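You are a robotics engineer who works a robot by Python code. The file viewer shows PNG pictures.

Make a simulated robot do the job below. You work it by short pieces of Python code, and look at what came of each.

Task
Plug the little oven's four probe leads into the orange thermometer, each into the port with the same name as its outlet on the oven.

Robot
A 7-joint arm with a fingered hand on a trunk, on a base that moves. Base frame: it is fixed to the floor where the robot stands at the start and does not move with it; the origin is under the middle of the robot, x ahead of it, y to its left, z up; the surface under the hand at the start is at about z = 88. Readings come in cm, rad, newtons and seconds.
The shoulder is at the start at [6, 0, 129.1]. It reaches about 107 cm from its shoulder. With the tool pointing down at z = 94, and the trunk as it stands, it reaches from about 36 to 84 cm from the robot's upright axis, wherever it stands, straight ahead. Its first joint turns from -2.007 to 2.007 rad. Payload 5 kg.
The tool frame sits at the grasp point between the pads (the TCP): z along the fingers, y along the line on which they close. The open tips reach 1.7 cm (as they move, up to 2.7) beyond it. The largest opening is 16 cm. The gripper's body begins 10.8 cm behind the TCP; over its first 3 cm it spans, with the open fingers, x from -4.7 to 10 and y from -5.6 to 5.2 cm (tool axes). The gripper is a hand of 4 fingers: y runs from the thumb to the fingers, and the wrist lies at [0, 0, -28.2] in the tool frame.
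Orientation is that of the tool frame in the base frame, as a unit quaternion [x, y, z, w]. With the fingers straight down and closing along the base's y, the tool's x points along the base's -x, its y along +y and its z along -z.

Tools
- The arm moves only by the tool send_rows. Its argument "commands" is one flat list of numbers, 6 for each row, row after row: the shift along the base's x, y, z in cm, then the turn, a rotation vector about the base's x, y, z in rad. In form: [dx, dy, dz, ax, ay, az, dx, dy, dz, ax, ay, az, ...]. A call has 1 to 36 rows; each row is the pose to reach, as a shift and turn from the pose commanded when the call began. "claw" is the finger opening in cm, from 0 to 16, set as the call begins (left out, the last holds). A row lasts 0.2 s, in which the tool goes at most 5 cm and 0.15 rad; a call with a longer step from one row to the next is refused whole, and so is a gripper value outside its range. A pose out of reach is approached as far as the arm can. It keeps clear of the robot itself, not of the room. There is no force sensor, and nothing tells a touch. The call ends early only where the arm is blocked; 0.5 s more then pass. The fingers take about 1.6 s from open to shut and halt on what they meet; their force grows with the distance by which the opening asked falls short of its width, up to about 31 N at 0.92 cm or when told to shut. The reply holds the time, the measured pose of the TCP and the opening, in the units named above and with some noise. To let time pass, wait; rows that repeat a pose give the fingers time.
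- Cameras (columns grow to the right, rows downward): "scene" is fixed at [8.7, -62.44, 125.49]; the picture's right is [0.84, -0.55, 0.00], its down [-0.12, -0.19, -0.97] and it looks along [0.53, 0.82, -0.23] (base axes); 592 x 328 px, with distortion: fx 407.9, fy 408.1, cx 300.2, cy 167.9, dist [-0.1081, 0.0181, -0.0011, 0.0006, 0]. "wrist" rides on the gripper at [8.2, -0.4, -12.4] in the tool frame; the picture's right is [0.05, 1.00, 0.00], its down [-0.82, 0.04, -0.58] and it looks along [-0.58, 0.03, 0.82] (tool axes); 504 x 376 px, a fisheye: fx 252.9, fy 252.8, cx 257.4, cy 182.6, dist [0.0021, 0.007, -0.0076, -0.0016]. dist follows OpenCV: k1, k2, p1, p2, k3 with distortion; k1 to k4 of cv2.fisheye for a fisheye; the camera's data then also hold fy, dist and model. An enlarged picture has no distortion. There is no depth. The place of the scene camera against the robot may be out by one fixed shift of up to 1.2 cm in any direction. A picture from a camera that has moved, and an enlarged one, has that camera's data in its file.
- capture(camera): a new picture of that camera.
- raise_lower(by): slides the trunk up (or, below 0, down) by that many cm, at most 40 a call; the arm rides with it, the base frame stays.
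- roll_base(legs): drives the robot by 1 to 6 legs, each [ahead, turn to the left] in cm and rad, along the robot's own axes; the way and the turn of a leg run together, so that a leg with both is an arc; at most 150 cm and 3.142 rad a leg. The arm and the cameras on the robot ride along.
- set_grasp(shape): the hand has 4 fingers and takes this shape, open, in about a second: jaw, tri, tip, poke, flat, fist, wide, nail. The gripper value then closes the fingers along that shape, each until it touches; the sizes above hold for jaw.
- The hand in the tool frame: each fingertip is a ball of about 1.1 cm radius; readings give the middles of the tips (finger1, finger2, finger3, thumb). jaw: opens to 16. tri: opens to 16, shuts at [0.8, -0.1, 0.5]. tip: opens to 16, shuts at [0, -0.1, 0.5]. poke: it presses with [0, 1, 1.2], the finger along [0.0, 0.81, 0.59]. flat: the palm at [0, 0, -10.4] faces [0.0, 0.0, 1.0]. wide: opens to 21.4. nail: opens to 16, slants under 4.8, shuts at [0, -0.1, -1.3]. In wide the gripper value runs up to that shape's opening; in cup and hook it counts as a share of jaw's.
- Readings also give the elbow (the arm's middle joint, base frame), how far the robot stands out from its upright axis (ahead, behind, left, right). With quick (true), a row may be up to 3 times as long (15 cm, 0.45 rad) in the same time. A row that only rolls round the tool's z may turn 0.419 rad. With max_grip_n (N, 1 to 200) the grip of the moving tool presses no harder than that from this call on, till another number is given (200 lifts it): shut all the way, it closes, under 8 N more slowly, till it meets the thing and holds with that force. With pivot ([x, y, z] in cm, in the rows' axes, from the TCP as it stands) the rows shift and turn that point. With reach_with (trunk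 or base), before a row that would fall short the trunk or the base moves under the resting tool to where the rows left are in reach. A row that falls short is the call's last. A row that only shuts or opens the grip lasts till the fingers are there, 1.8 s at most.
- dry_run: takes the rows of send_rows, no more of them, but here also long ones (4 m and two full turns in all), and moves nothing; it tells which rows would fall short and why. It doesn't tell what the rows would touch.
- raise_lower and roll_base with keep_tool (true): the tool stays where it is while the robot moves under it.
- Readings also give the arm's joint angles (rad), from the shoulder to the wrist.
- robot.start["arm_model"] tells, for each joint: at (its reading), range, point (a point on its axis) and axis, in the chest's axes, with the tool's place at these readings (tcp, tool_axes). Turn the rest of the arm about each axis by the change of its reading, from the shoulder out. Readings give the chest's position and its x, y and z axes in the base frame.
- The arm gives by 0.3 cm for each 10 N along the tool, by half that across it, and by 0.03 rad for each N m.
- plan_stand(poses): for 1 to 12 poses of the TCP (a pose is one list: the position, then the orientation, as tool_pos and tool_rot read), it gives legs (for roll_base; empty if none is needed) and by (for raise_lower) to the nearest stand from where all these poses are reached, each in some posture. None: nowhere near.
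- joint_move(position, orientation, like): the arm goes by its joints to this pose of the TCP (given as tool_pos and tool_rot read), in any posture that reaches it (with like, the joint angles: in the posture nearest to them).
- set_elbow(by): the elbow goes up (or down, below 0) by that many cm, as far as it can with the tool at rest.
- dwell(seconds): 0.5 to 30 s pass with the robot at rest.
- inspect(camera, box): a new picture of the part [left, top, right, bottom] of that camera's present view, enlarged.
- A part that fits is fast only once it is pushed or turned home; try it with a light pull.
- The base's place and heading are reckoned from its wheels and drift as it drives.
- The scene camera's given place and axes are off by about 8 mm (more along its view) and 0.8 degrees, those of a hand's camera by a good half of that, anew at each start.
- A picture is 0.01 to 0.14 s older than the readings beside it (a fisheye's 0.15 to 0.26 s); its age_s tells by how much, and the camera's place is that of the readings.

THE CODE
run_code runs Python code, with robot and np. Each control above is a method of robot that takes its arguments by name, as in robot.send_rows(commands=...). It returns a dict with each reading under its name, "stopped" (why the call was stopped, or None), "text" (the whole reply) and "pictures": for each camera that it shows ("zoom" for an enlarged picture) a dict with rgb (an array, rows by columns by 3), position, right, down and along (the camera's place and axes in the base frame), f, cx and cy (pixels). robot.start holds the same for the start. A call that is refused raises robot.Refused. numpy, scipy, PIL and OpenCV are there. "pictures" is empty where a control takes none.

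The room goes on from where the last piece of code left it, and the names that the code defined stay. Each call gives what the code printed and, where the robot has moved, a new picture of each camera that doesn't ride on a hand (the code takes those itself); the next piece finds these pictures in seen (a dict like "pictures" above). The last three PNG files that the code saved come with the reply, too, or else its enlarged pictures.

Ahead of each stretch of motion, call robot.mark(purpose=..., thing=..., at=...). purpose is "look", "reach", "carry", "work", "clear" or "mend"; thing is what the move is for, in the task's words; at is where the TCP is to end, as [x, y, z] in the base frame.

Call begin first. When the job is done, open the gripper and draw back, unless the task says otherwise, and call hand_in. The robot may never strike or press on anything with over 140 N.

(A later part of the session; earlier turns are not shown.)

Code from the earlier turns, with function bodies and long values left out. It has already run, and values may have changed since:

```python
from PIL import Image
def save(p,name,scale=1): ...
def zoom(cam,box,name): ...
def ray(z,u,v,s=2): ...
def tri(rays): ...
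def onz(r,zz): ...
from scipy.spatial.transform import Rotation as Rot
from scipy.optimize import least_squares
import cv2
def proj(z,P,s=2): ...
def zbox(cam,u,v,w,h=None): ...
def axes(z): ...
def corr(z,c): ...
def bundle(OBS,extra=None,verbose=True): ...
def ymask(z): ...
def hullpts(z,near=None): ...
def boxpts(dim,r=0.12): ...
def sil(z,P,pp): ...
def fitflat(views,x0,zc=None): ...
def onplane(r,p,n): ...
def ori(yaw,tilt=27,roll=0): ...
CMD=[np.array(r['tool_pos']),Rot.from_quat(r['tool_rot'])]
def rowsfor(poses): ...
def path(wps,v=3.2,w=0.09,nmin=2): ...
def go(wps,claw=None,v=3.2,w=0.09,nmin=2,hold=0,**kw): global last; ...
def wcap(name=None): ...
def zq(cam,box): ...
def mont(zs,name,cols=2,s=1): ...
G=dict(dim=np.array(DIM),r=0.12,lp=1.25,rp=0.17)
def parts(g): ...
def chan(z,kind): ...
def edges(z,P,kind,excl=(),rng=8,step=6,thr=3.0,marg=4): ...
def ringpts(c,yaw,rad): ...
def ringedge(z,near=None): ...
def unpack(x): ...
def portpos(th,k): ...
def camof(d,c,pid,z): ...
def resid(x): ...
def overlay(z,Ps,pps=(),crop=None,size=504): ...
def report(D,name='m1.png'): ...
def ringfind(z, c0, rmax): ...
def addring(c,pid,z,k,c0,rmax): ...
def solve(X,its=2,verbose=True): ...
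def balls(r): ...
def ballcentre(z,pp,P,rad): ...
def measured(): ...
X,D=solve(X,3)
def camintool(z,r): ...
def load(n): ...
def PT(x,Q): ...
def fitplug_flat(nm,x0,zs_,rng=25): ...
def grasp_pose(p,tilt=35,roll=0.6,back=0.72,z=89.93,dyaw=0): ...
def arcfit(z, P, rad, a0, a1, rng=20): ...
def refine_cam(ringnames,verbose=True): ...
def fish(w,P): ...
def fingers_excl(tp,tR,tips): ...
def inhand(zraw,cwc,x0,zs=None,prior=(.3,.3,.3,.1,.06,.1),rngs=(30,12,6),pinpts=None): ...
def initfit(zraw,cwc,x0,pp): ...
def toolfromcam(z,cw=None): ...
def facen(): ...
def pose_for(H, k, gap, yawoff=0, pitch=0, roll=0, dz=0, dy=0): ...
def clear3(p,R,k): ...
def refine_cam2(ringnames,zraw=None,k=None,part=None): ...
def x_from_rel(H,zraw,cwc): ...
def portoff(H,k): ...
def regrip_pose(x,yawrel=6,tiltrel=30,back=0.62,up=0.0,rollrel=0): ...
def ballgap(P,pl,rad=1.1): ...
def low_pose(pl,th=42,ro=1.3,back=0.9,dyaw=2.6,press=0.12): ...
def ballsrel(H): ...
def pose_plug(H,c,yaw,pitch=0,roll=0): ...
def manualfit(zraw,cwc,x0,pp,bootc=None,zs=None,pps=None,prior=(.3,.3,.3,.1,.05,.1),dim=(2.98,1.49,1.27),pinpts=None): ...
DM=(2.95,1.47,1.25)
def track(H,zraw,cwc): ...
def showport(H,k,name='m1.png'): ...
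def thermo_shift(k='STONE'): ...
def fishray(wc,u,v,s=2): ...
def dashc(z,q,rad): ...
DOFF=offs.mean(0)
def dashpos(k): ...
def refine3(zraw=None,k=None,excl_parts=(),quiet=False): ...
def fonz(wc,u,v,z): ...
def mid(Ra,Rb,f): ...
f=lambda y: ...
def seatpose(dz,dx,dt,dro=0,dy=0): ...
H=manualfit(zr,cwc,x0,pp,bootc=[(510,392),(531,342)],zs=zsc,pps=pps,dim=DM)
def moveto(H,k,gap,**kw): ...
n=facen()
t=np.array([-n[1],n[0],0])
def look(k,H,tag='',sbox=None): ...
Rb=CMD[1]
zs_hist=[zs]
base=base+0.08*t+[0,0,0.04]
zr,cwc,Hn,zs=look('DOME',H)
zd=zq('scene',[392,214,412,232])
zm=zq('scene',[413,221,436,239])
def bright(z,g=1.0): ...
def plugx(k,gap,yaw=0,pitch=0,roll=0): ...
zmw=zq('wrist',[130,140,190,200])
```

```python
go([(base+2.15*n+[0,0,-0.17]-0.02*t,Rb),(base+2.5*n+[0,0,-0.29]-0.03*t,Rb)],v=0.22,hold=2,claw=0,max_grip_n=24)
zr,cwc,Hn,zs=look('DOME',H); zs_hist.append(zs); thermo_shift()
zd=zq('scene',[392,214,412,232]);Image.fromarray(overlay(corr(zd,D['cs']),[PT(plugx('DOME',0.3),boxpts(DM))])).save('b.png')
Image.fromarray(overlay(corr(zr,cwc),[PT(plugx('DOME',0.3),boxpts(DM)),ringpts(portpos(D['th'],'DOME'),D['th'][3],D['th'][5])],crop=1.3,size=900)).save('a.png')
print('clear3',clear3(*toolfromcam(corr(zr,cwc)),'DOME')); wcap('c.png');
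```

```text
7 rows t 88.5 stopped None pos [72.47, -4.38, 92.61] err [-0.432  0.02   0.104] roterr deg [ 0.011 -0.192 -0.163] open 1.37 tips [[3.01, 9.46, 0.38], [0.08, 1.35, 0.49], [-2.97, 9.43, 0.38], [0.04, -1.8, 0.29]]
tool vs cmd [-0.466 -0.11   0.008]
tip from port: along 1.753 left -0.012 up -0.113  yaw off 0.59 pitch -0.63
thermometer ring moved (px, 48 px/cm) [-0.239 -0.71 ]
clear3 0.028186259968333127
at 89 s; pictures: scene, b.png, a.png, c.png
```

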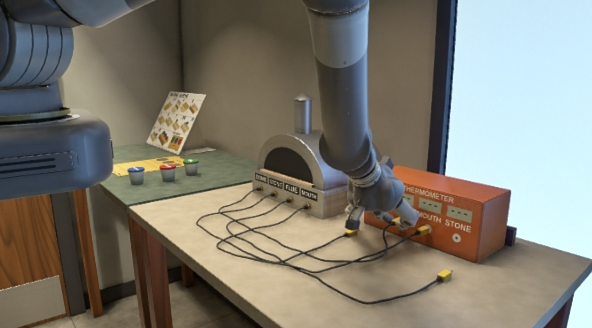

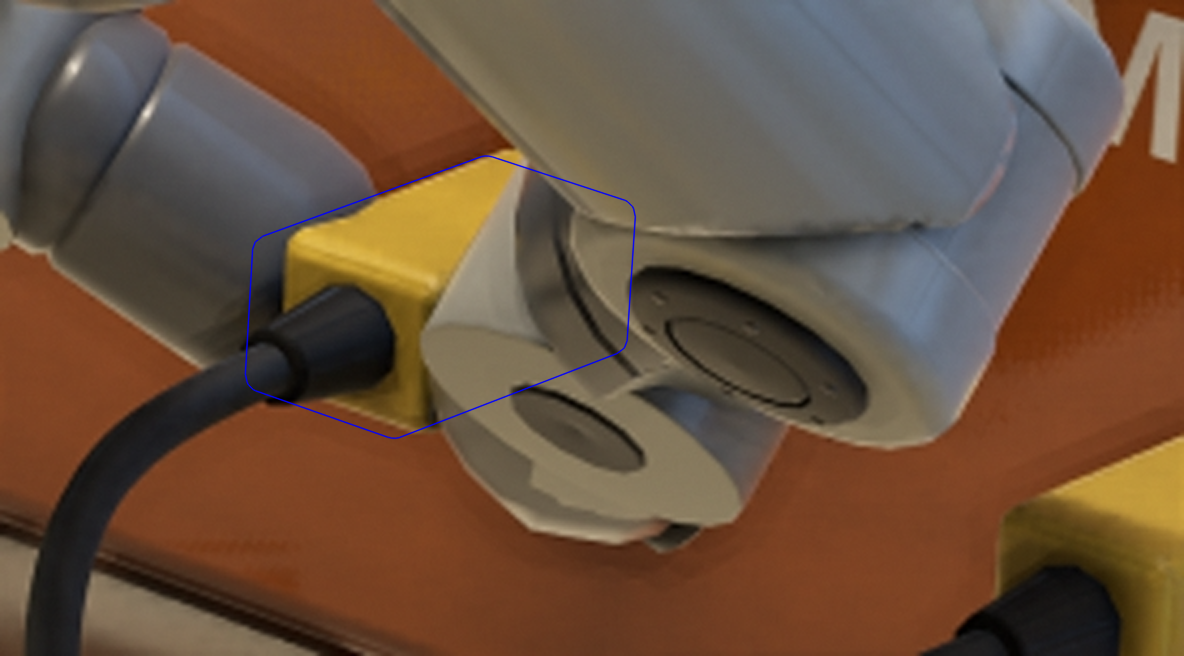

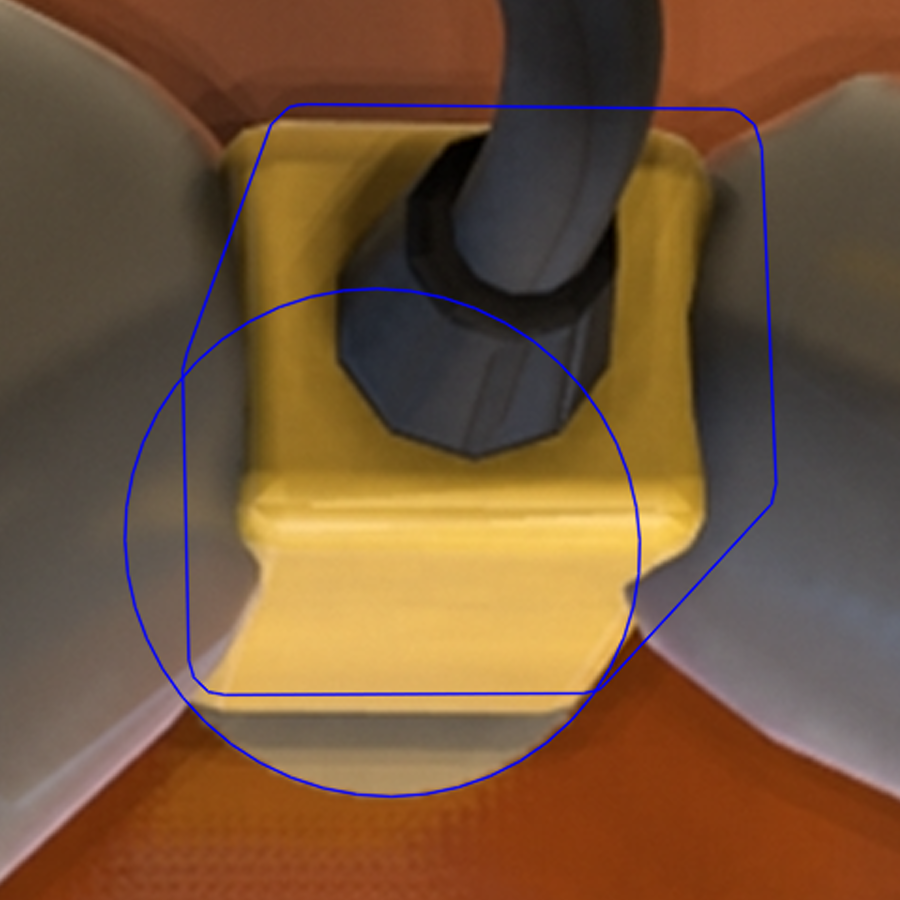

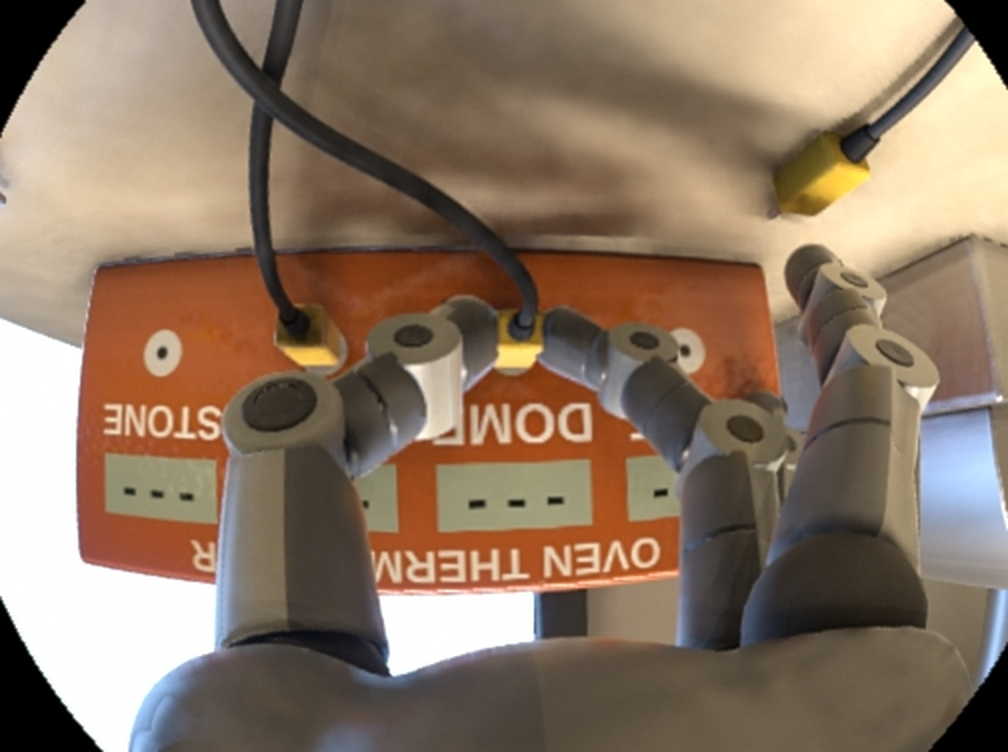

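```python
zrh=zq('wrist',[238,148,282,192]); zw=corr(zrh,cwc); save(zrh,'a.png',2); save(zd,'b.png',2)
```

```text
at 89 s; pictures: a.png, b.png
```

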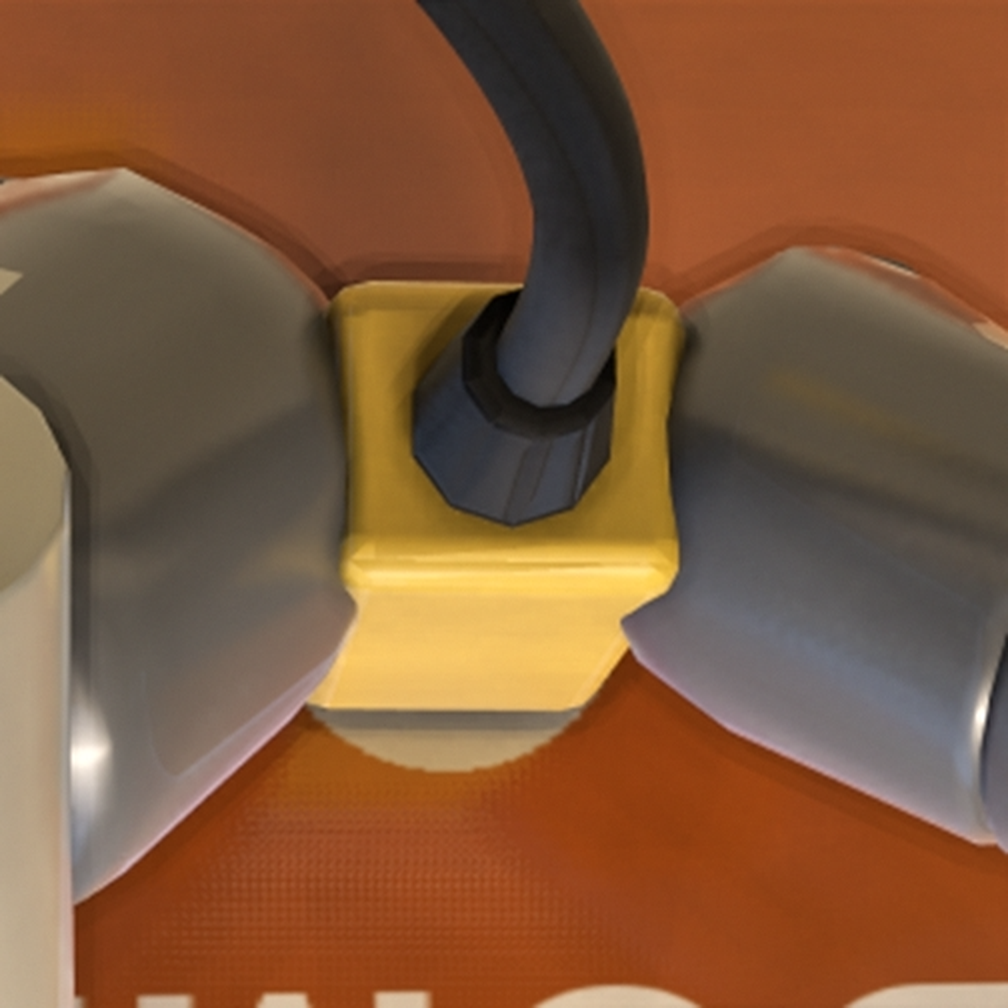

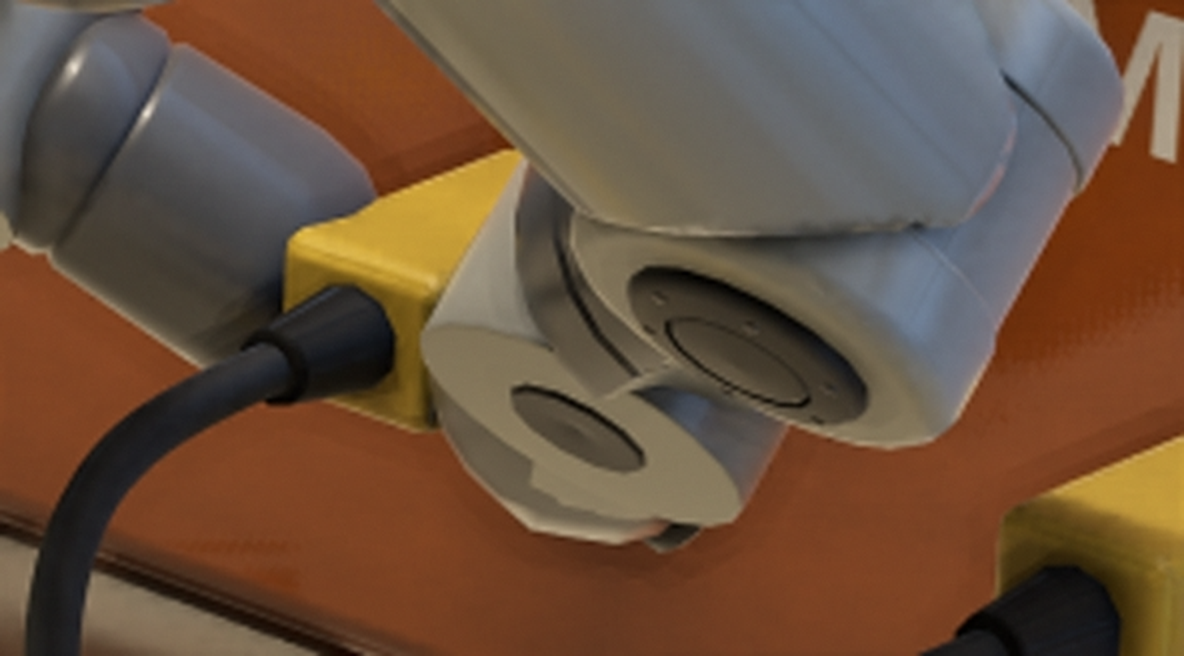

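```python
def fitin(k,views,x0=(0.3,0,0,0,0,0),show='a.png'):
    def X(y): 
        x=plugx(k,y[0],y[1],y[2],y[3]); x[:3]+=y[4]*t+[0,0,y[5]]; return x
    def f(y):
        r=[np.array([y[1]/3,y[2]/3,y[3]/10,y[4]/0.03,y[5]/0.03])]
        for z,pp,sg in views: r.append(sil(z,PT(X(y),boxpts(DM)),np.array(pp,float))/sg)
        return np.concatenate(r)
    s=least_squares(f,x0,loss='soft_l1'); C=np.linalg.inv(s.jac.T@s.jac)
    print(k,'gap,yaw,pitch,roll,dy,dz',s.x.round(2),'+-',np.sqrt(np.diag(C)).round(2),'res',np.abs(s.fun).mean().round(2))
    ims=[overlay(z,[PT(X(s.x),boxpts(DM)),ringpts(portpos(D['th'],k),D['th'][3],D['th'][5])],[np.array(pp,float)],crop=1.4,size=600) for z,pp,_ in views]
    if show: mont(ims,show,cols=len(ims))
    return s.x,X(s.x)
y,xD=fitin('DOME',[(zw,[(370,281),(480,283),(650,287),(684,325),(678,560),(672,585),(615,670),(595,695),(560,711),(450,710),(340,709),(328,310),(345,288),(672,296)],3),
 (corr(zd,D['cs']),[(287,250),(284,295),(300,228),(420,190),(490,157),(340,406),(400,428),(425,430)],4)])
```

```text
DOME gap,yaw,pitch,roll,dy,dz [-0.02  1.7  -0.91  1.3  -0.02  0.01] +- [0.04 0.4  0.3  0.68 0.02 0.01] res 0.55
at 89 s; pictures: a.png
```

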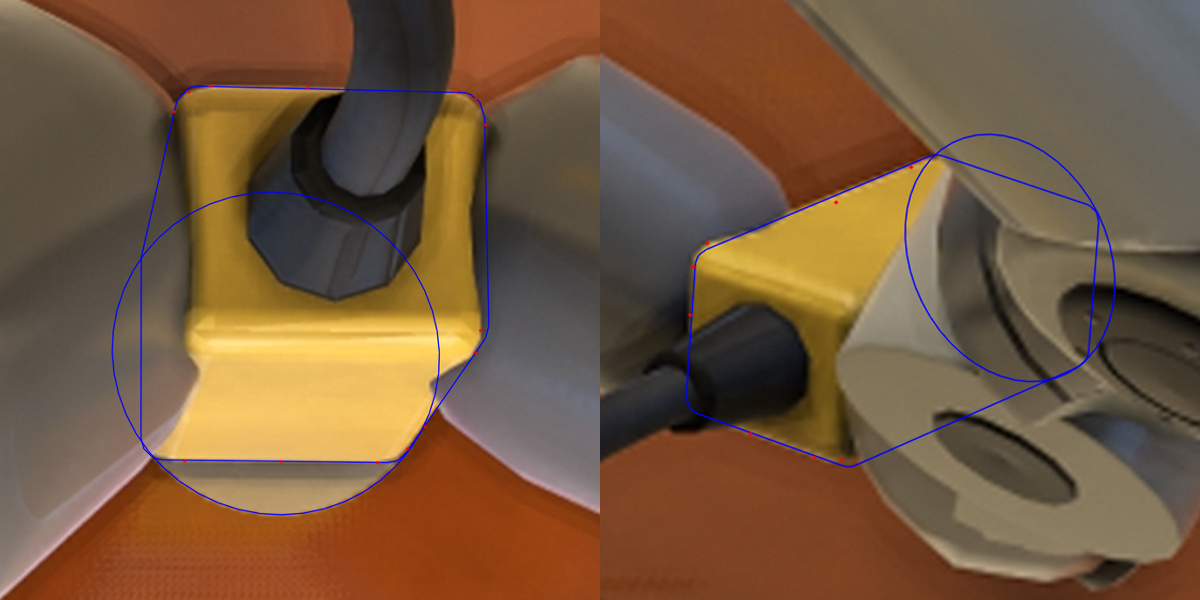

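```python
neutral=base+2.03*n+[0,0,-0.07]+0.05*t
go([(neutral,Rb)],v=0.3,hold=2)
zr=zq('wrist',[215,130,305,220]); cwc=refine3(zr,'DOME',quiet=True); Hn=track(H,zr,cwc); portoff(Hn,'DOME')
zrh=zq('wrist',[238,148,282,192]); zd=zq('scene',[392,214,412,232])
Image.fromarray(overlay(corr(zrh,cwc),[PT(plugx('DOME',0.0),boxpts(DM)),ringpts(portpos(D['th'],'DOME'),D['th'][3],D['th'][5])])).save('a.png')
Image.fromarray(overlay(corr(zd,D['cs']),[PT(plugx('DOME',0.0),boxpts(DM))])).save('b.png'); thermo_shift()
```

```text
5 rows t 89.9 stopped None pos [72.41, -4.48, 92.65] err [-0.016 -0.107 -0.076] roterr deg [-0.053 -0.194 -0.312] open 1.27 tips [[3.02, 9.42, 0.49], [0.02, 1.38, 0.53], [-2.96, 9.34, 0.54], [-0.05, -1.94, 0.39]]
tool vs cmd [-0.089 -0.149 -0.065]
tip from port: along 1.655 left -0.014 up 0.041  yaw off 0.59 pitch -0.73
thermometer ring moved (px, 48 px/cm) [-0.236 -0.716]
at 90 s; pictures: scene, a.png, b.png
```

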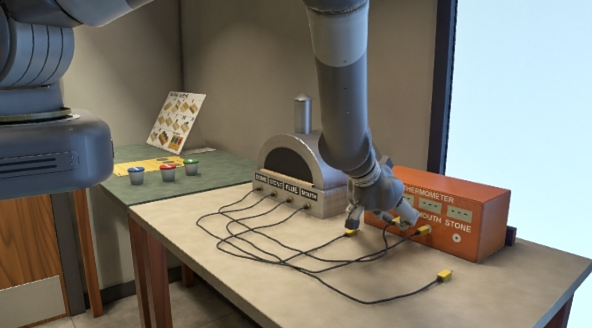

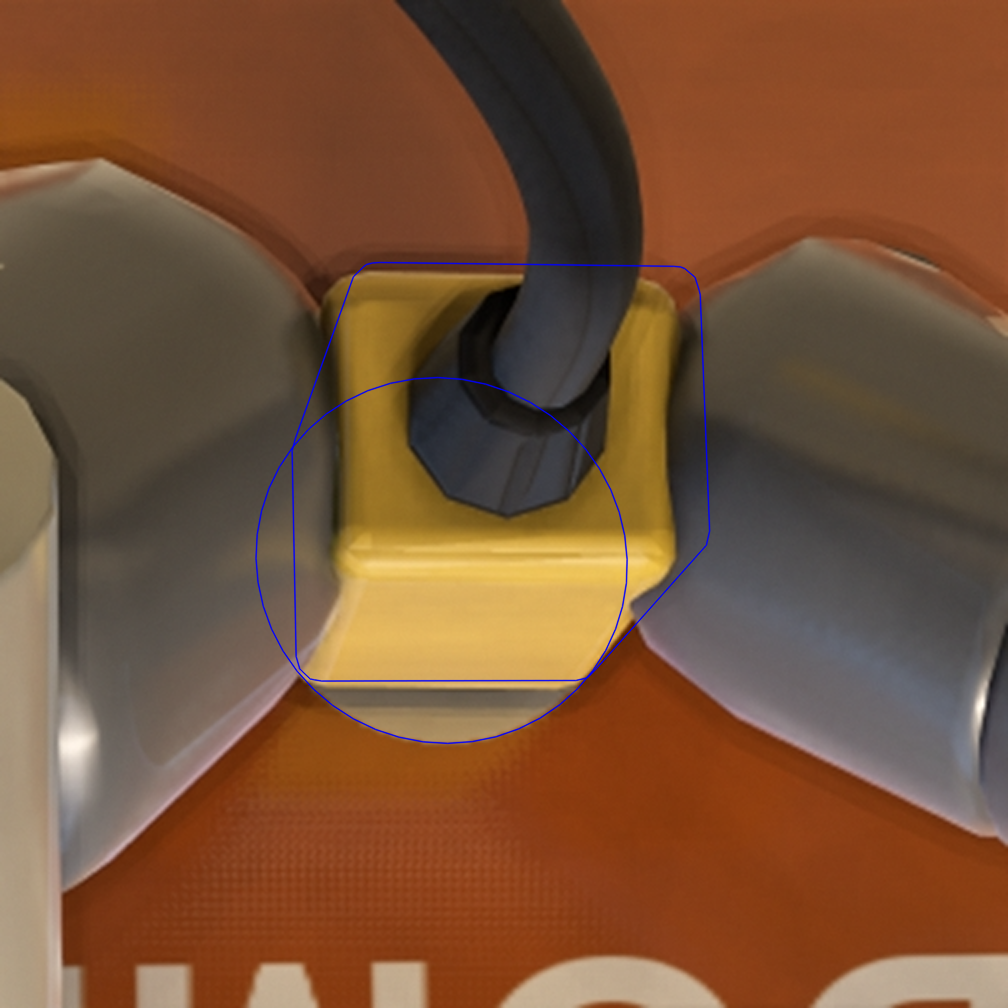

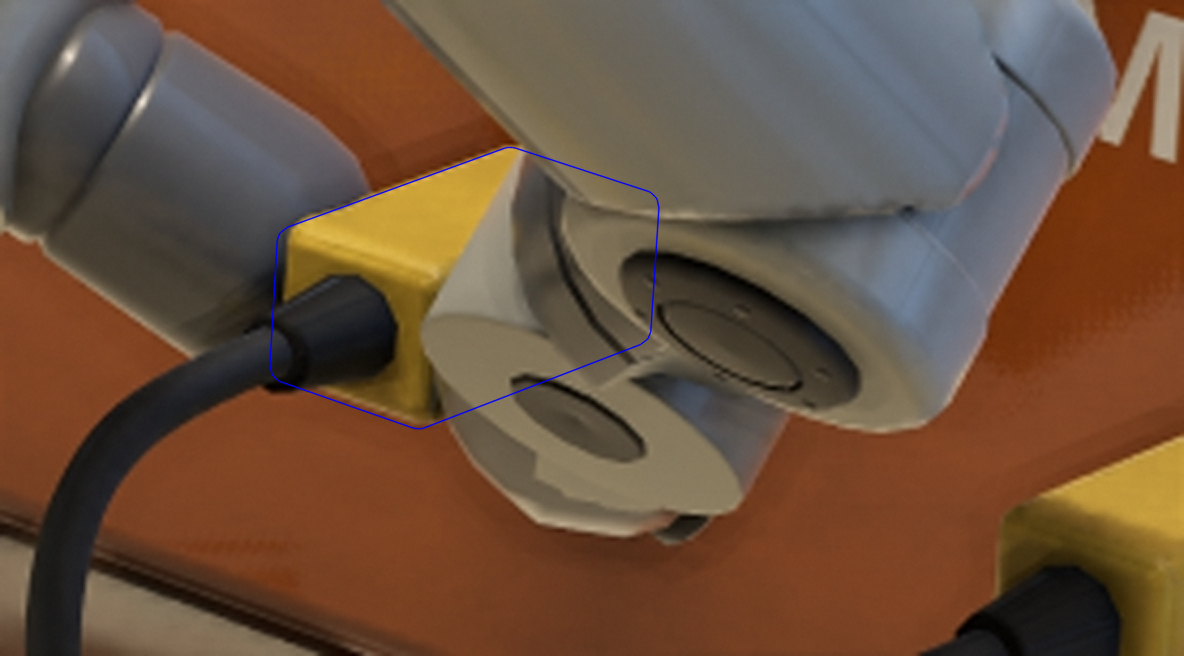

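```python
robot.mark(purpose='work',thing='DOME plug (light pull to check)',at=[float(v) for v in neutral-0.4*n])
go([(neutral-0.05*n+0.05*t,Rb),(neutral-0.42*n+0.06*t,Rb)],v=0.2,claw=1.0,max_grip_n=4,hold=2)
zr=zq('wrist',[215,130,305,220]); cwc=refine3(zr,'DOME',quiet=True); Hn=track(H,zr,cwc); portoff(Hn,'DOME')
zrh=zq('wrist',[238,148,282,192]); zd=zq('scene',[392,214,412,232])
Image.fromarray(overlay(corr(zrh,cwc),[PT(plugx('DOME',0.0),boxpts(DM)),ringpts(portpos(D['th'],'DOME'),D['th'][3],D['th'][5])])).save('a.png')
Image.fromarray(overlay(corr(zd,D['cs']),[PT(plugx('DOME',0.0),boxpts(DM))])).save('b.png'); thermo_shift()
```

```text
6 rows t 91.6 stopped None pos [72.16, -4.31, 92.54] err [ 0.158  0.051 -0.186] roterr deg [-0.053 -0.194 -0.312] open 1.16 tips [[3.02, 10.69, -0.29], [0.05, 1.37, 0.55], [-3.04, 10.57, -0.07], [0.01, -2.04, 0.43]]
tool vs cmd [-0.01  -0.069 -0.239]
tip from port: along 1.322 left 0.11 up -0.135  yaw off 0.49 pitch -0.7
thermometer ring moved (px, 48 px/cm) [-0.229 -0.714]
at 92 s; pictures: scene, a.png, b.png
```

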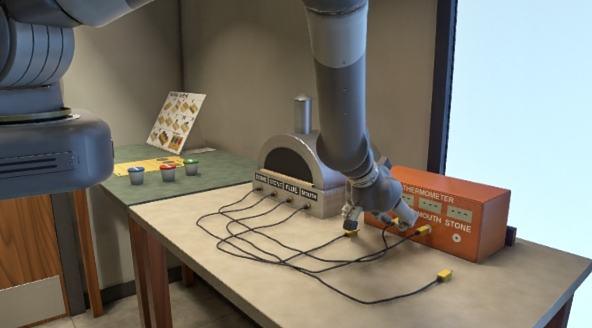

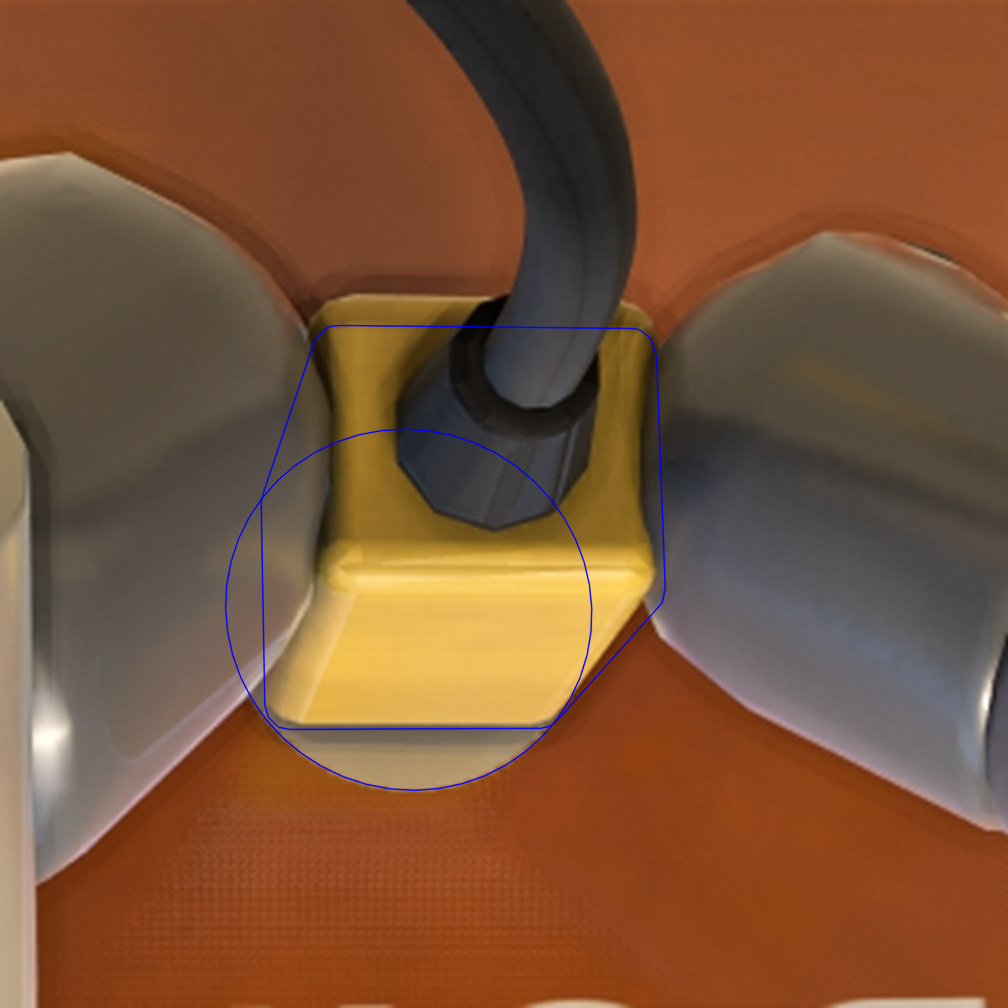

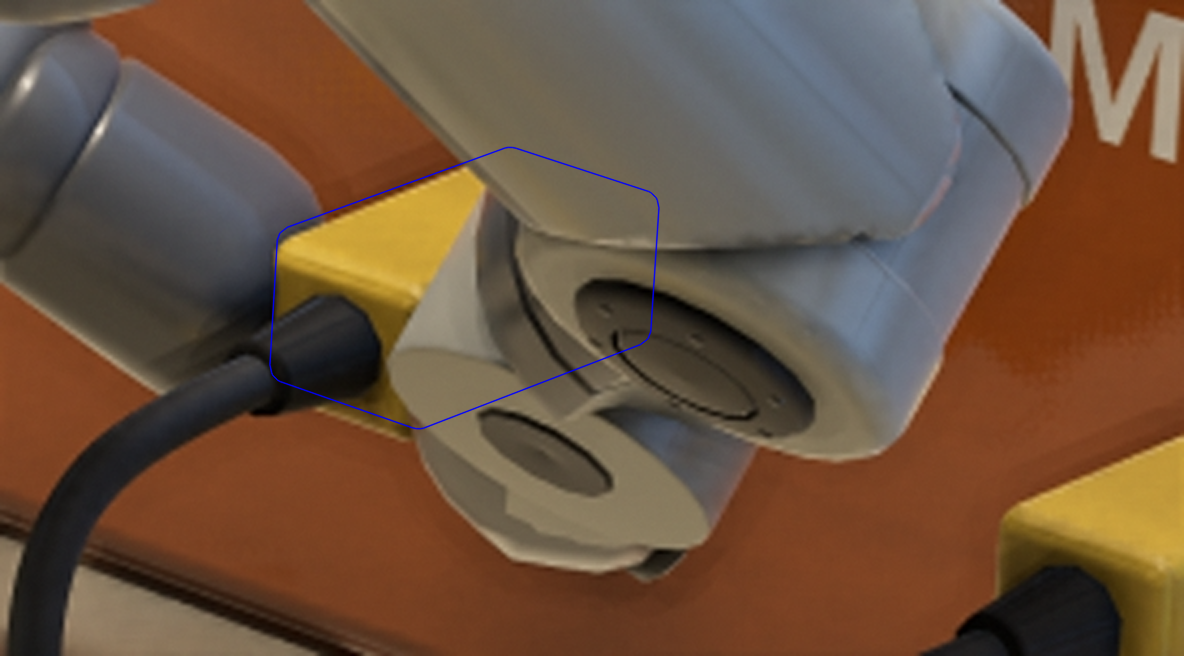

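```python
w=wcap('c.png'); wc=corr(w,cwc); wn=corr(w,np.zeros(6)); tp,tR=toolfromcam(wc)
def ontool(u,v,xp):
    o,d=fishray(wc,u,v); o=tR.inv().apply(o-tp); d=tR.inv().apply(d); return o+d*(xp-o[0])/d[0]
print('f2 joints',ontool(645,340,1.3),ontool(745,428,1.3),'thumb',ontool(408,335,1.45),ontool(275,402,1.6))
print('edge of joint',ontool(680,345,1.3),ontool(785,440,1.3))
zm=zq('scene',[413,221,436,239]); uv=fish(wc,plugx('MOUTH',0.4)[:3]); zmw=zq('wrist',zbox('w',uv[0],uv[1],60))
V=[]
x=plugx('MOUTH',0.43,0.5,-1,0)
boot=parts(G)[2]
for z in (corr(zm,D['cs']),corr(zmw,cwc)):
    e=edges(z,PT(x,boxpts(DM)),'y',[PT(x,np.r_[boot,boot+[-2,0,-0.3]])],rng=22,thr=1.0); V.append((z,e,2*np.sqrt(len(e)/15)))
yM,xM=fitin('MOUTH',V)
zs=zq('scene',[350,200,440,275]); save(zs,'b.png',2)
```

```text
f2 joints [ 1.3    3.34  -1.485] [ 1.3    5.019 -5.067] thumb [ 1.45  -3.028 -1.991] [ 1.6   -5.508 -5.119]
edge of joint [ 1.3    4.333 -1.647] [ 1.3    5.951 -5.486]
MOUTH gap,yaw,pitch,roll,dy,dz [ 0.49 -1.1  -1.09 -0.31  0.    0.01] +- [0.01 0.17 0.16 0.44 0.01 0.01] res 0.23
at 92 s; pictures: c.png, a.png, b.png
```

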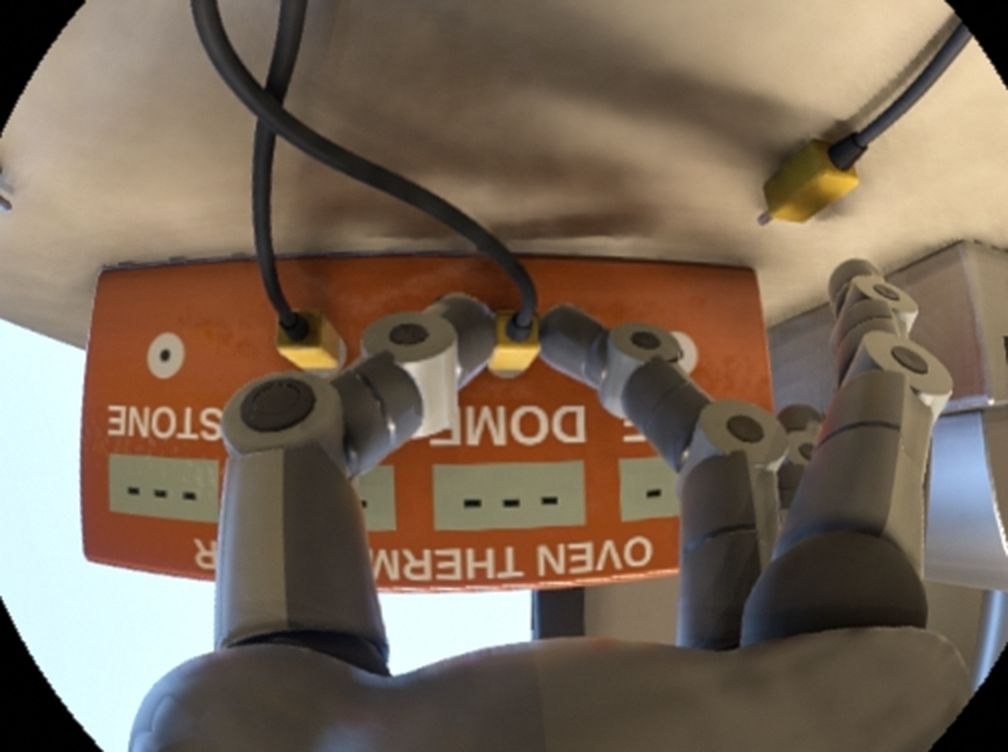

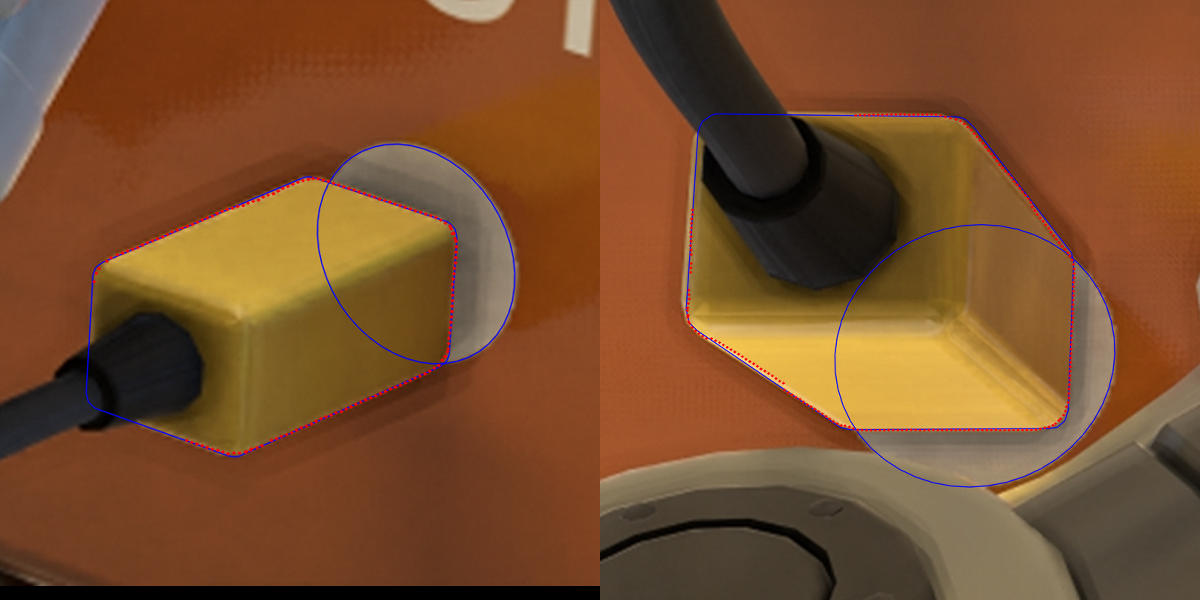

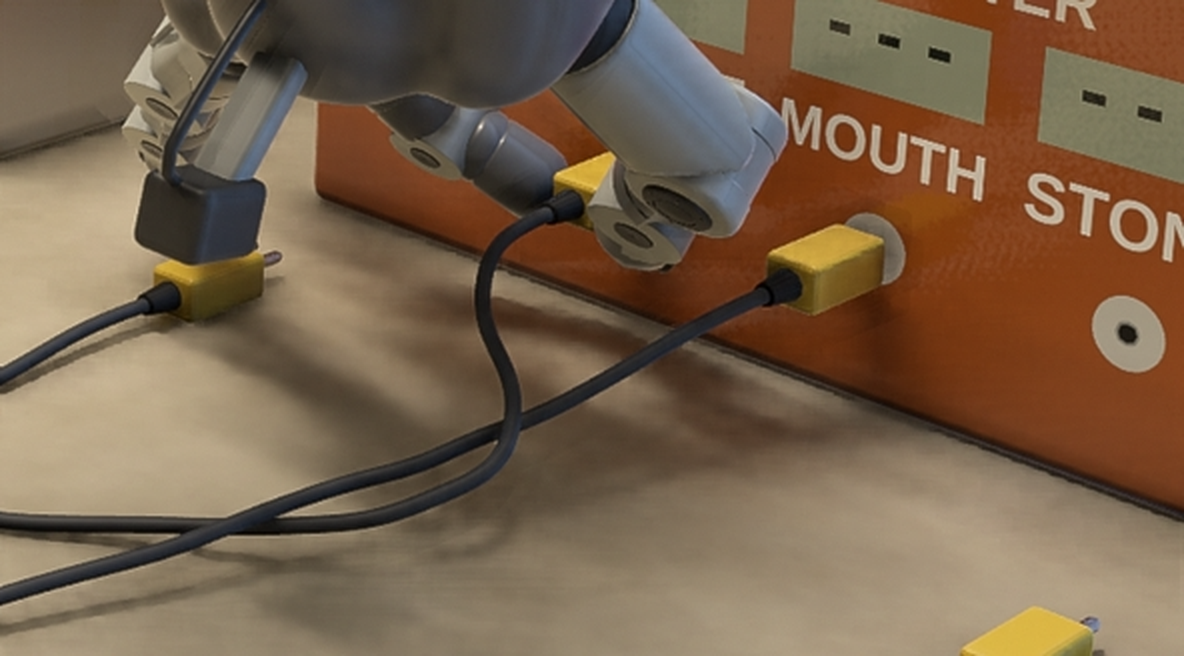

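```python
def side_pose(x,back=1.0,yawrel=4,tilt=48,roll=2.5,up=0.0):
    R=ori(np.degrees(D['th'][3])+yawrel,tilt,roll)
    return PT(x,np.array([[-back,0,up]]))[0]-R.apply([0,-0.02,0.45]),R
pM,RM=side_pose(xM,0.95); pM=pM+[0.0,0.0,0.12]; print(pM)
c=CMD[0].copy(); R0=CMD[1]
robot.mark(purpose='mend',thing='MOUTH plug (4.9 mm short of home)',at=[float(v) for v in pM])
wps=[(c-0.1*n+[0,0,0.25],R0),(c-0.3*n+[0,0,2.2],R0),((c+pM)/2-0.4*n+[0,0,2.9],mid(R0,RM,0.5)),(pM-0.1*n+[0,0,2.2],RM),(pM,RM)]
ps=[(c,R0)]+path(wps,1.6,0.09,2); ps+=[ps[-1]]*2
last=robot.send_rows(commands=rowsfor(ps),claw=2.5); CMD[0]=np.array(ps[-1][0]); CMD[1]=ps[-1][1]
print(len(ps),last['stopped'],last['tool_pos'],np.array(last['tool_pos'])-CMD[0],last['opening'],last['fingertips'])
zr=zq('wrist',[215,130,305,220]); cwc=refine3(zr,'MOUTH'); zw=corr(zr,cwc); tp,tR=toolfromcam(zw); print('vs cmd',tp-CMD[0])
RpM=Rot.from_euler('ZYX',xM[3:6])
for i in (3,1): print(RpM.inv().apply(tp+tR.apply(last['fingertips'][i])-xM[:3]))
Image.fromarray(overlay(zw,[PT(xM,boxpts(DM))])).save('a.png'); wcap('b.png'); save(zq('scene',[380,205,450,260]),'c.png',2)
```

```text
[ 72.618 -11.197  92.51 ]
13 None [72.58, -11.19, 92.76] [-0.038  0.007  0.25 ] 2.45 [[3.0, 12.19, -1.22], [0.01, 2.27, 0.64], [-3.01, 12.63, -1.51], [0.01, -2.43, 0.49]]
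cam dp [-0.083 -0.101 -0.132  0.     0.001  0.001] dashes 6 [0.   0.01 0.01 0.01 0.   0.  ] [('FLUE', 186, 0.52), ('MOUTH', 83, 0.51), ('STONE', 150, 0.73)]
vs cmd [-0.097 -0.164  0.056]
[-0.819 -2.547  0.017]
[-1.13   2.143  0.164]
at 95 s; pictures: scene, a.png, b.png, c.png
```

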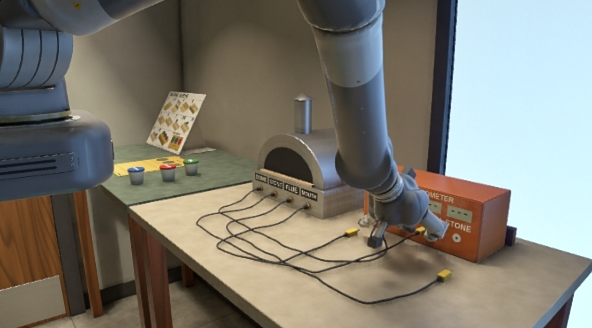

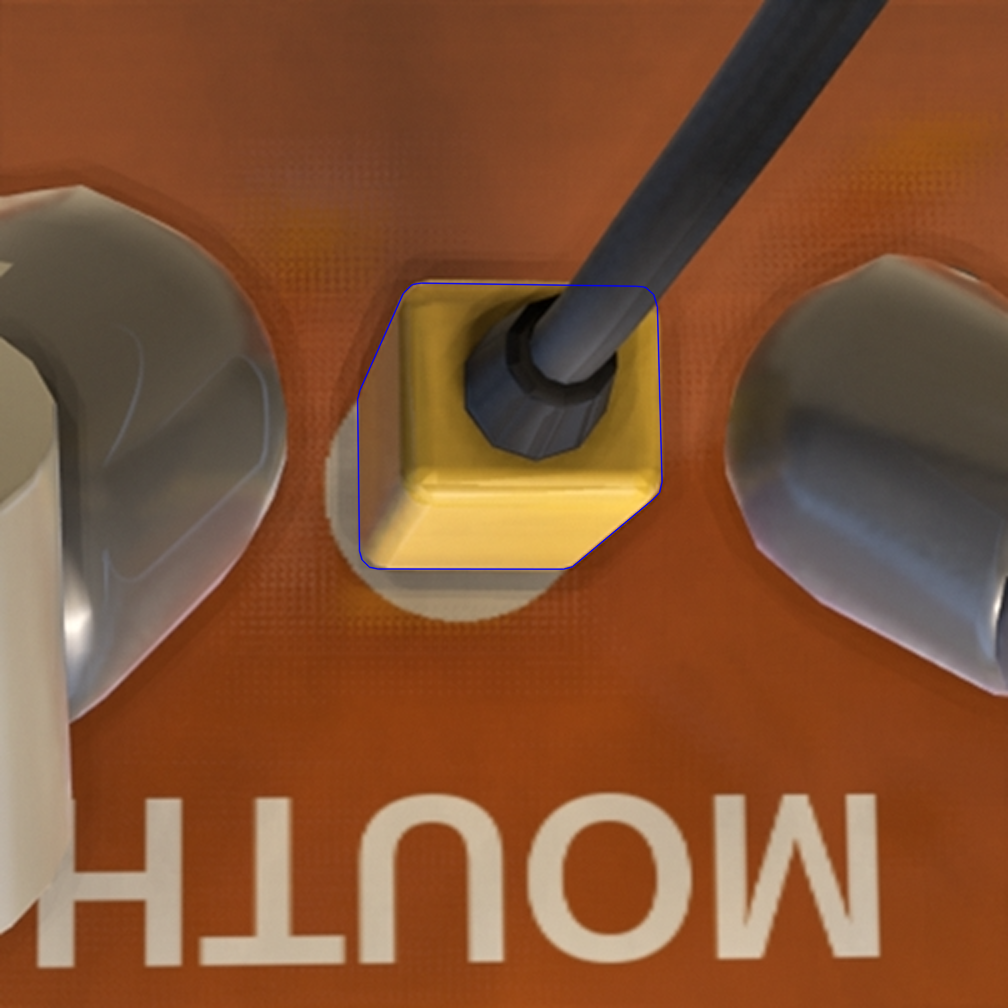

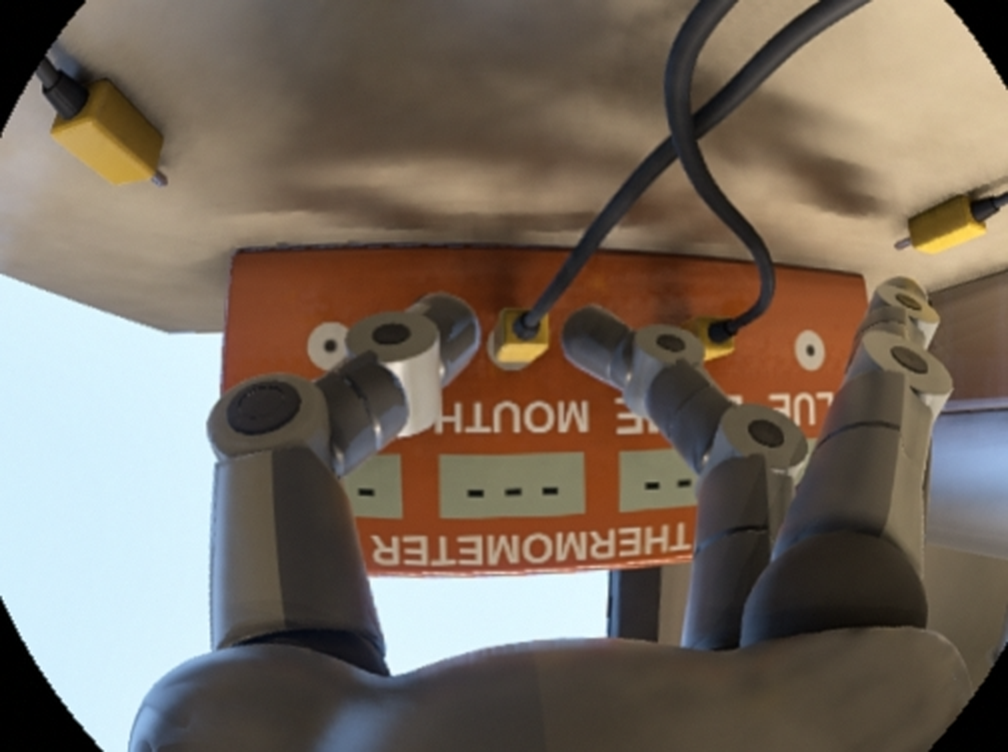

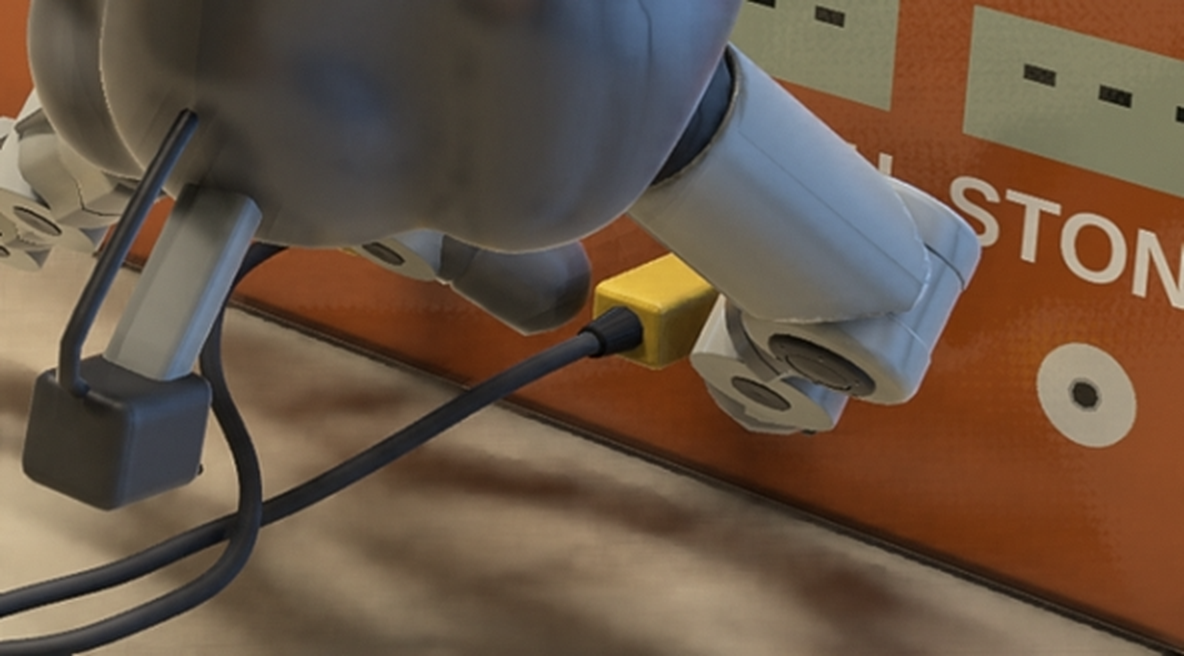

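```python
base=CMD[0]+0.10*t+[0,0,-0.06]; Rb=CMD[1]
go([(base,Rb)],claw=0,max_grip_n=24,nmin=1,hold=2)
robot.mark(purpose='work',thing='MOUTH plug, press it home',at=[float(v) for v in base+0.55*n])
go([(base+0.5*n+[0,0,-0.13],Rb),(base+1.12*n+[0,0,-0.18],Rb)],v=0.28,hold=2)
def chk(k,gap=0.0,sb=None):
    zr=zq('wrist',[215,130,305,220]); cwc=refine3(zr,k,quiet=True); tp,tR=toolfromcam(corr(zr,cwc))
    print('vs cmd along,left,up',np.array([n,t,[0,0,1]])@(tp-CMD[0]),'pinch from face',(portpos(D['th'],k)-tp-tR.apply([0,0,0.45]))@n,'clear3',clear3(tp,tR,k))
    zrh=zq('wrist',[238,148,282,192]); zd=zq('scene',sb or {'MOUTH':[413,221,436,239],'DOME':[392,214,412,232],'STONE':[440,230,466,250],'FLUE':[368,206,390,224]}[k])
    P=[PT(plugx(k,gap),boxpts(DM)),ringpts(portpos(D['th'],k),D['th'][3],D['th'][5])]
    Image.fromarray(overlay(corr(zrh,cwc),P)).save('a.png'); Image.fromarray(overlay(corr(zd,D['cs']),P)).save('b.png')
    return corr(zrh,cwc),corr(zd,D['cs']),cwc
zw,zsc,cwc=chk('MOUTH'); thermo_shift()
```

```text
3 rows t 96.3 stopped None pos [72.51, -11.01, 92.43] err [-0.097  0.088 -0.02 ] roterr deg [ 0.197 -0.192 -0.1  ] open 1.07 tips [[3.02, 12.1, -1.15], [0.0, 1.57, 0.65], [-3.02, 12.43, -1.35], [0.0, -1.8, 0.44]]
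9 rows t 98.2 stopped None pos [73.32, -10.98, 92.3] err [-0.4   -0.008  0.03 ] roterr deg [ 0.139 -0.194 -0.251] open 1.16 tips [[3.04, 9.83, 0.39], [-0.02, 1.61, 0.46], [-3.02, 10.67, -0.1], [0.0, -1.74, 0.32]]
vs cmd along,left,up [-1.117 -0.136 -0.042] pinch from face 2.910236489002896 clear3 0.805674441888693
thermometer ring moved (px, 48 px/cm) [16.689 -9.086]
at 98 s; pictures: scene, a.png, b.png
```

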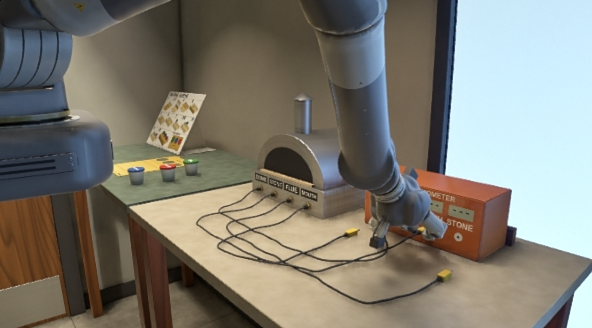

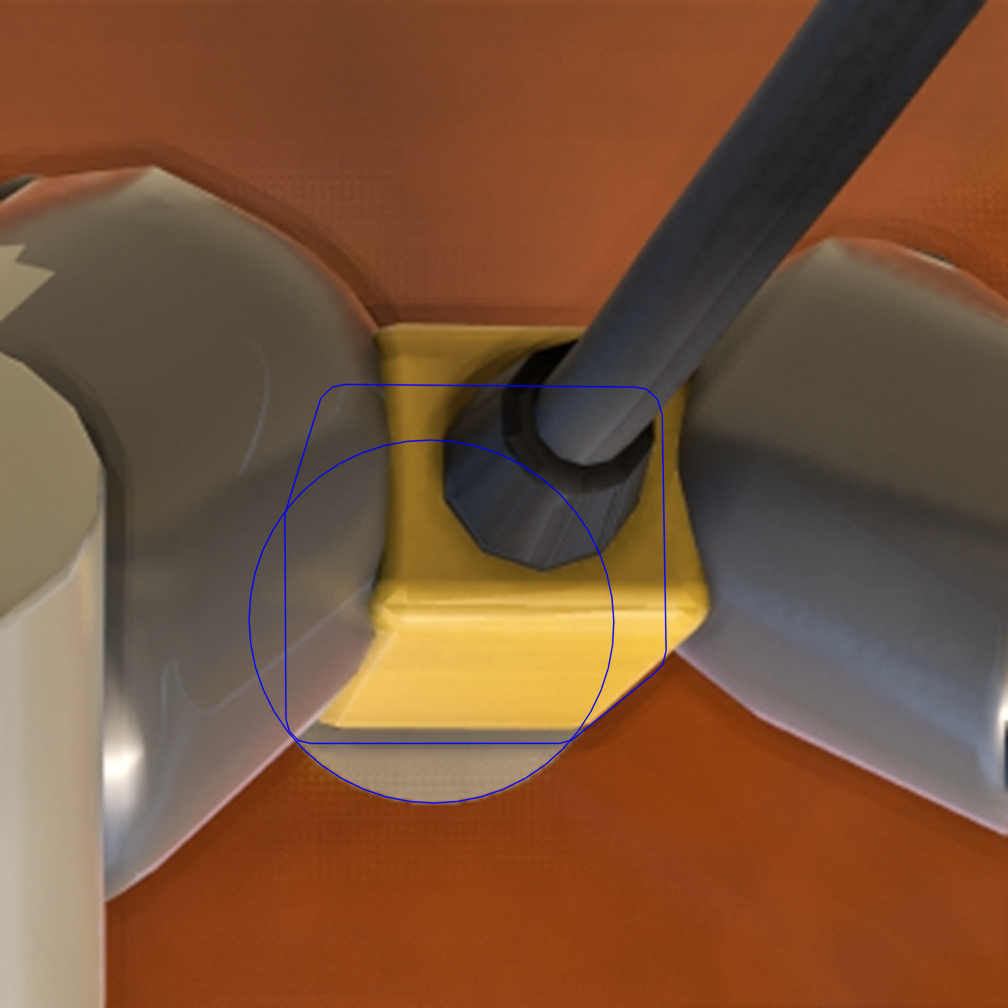

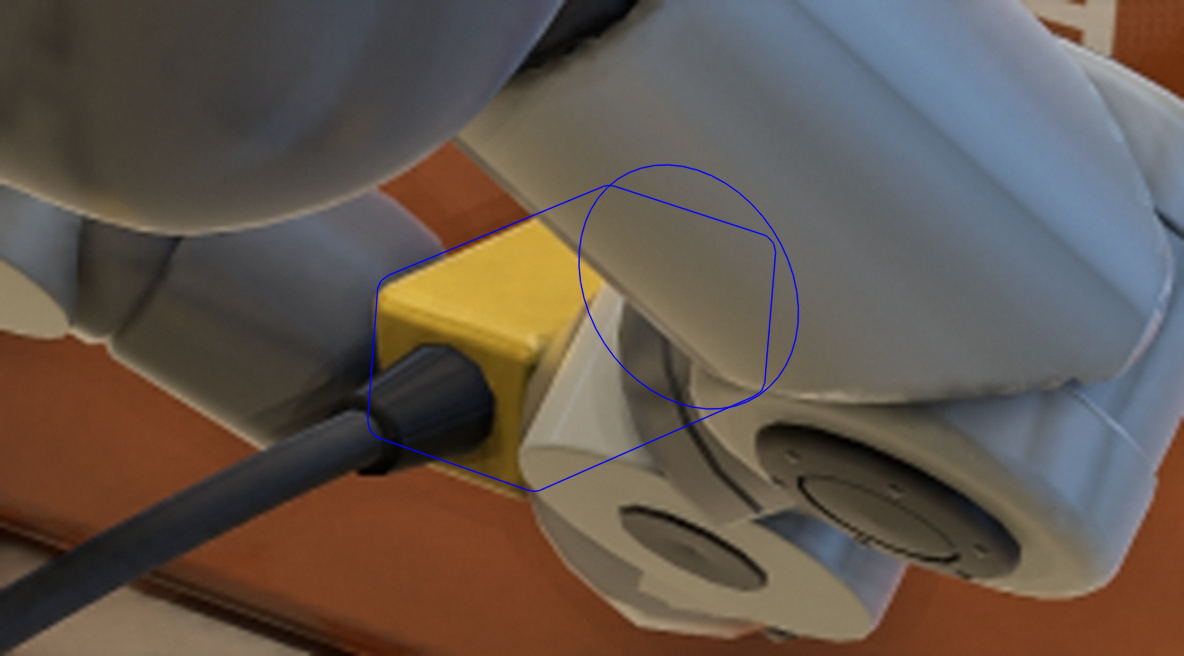

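```python
save(zq('scene',[455,185,545,275]),'a.png',2); wcap('b.png'); save(zq('scene',[350,155,530,275]),'c.png',2)
print(DOFF); print(cwc-D['cw'])
```

```text
[[-1.362  5.421]
 [ 0.02   5.421]
 [ 1.401  5.421]]
[ 0.216 -0.215 -0.63  -0.    -0.01   0.002]
at 98 s; pictures: a.png, b.png, c.png
```

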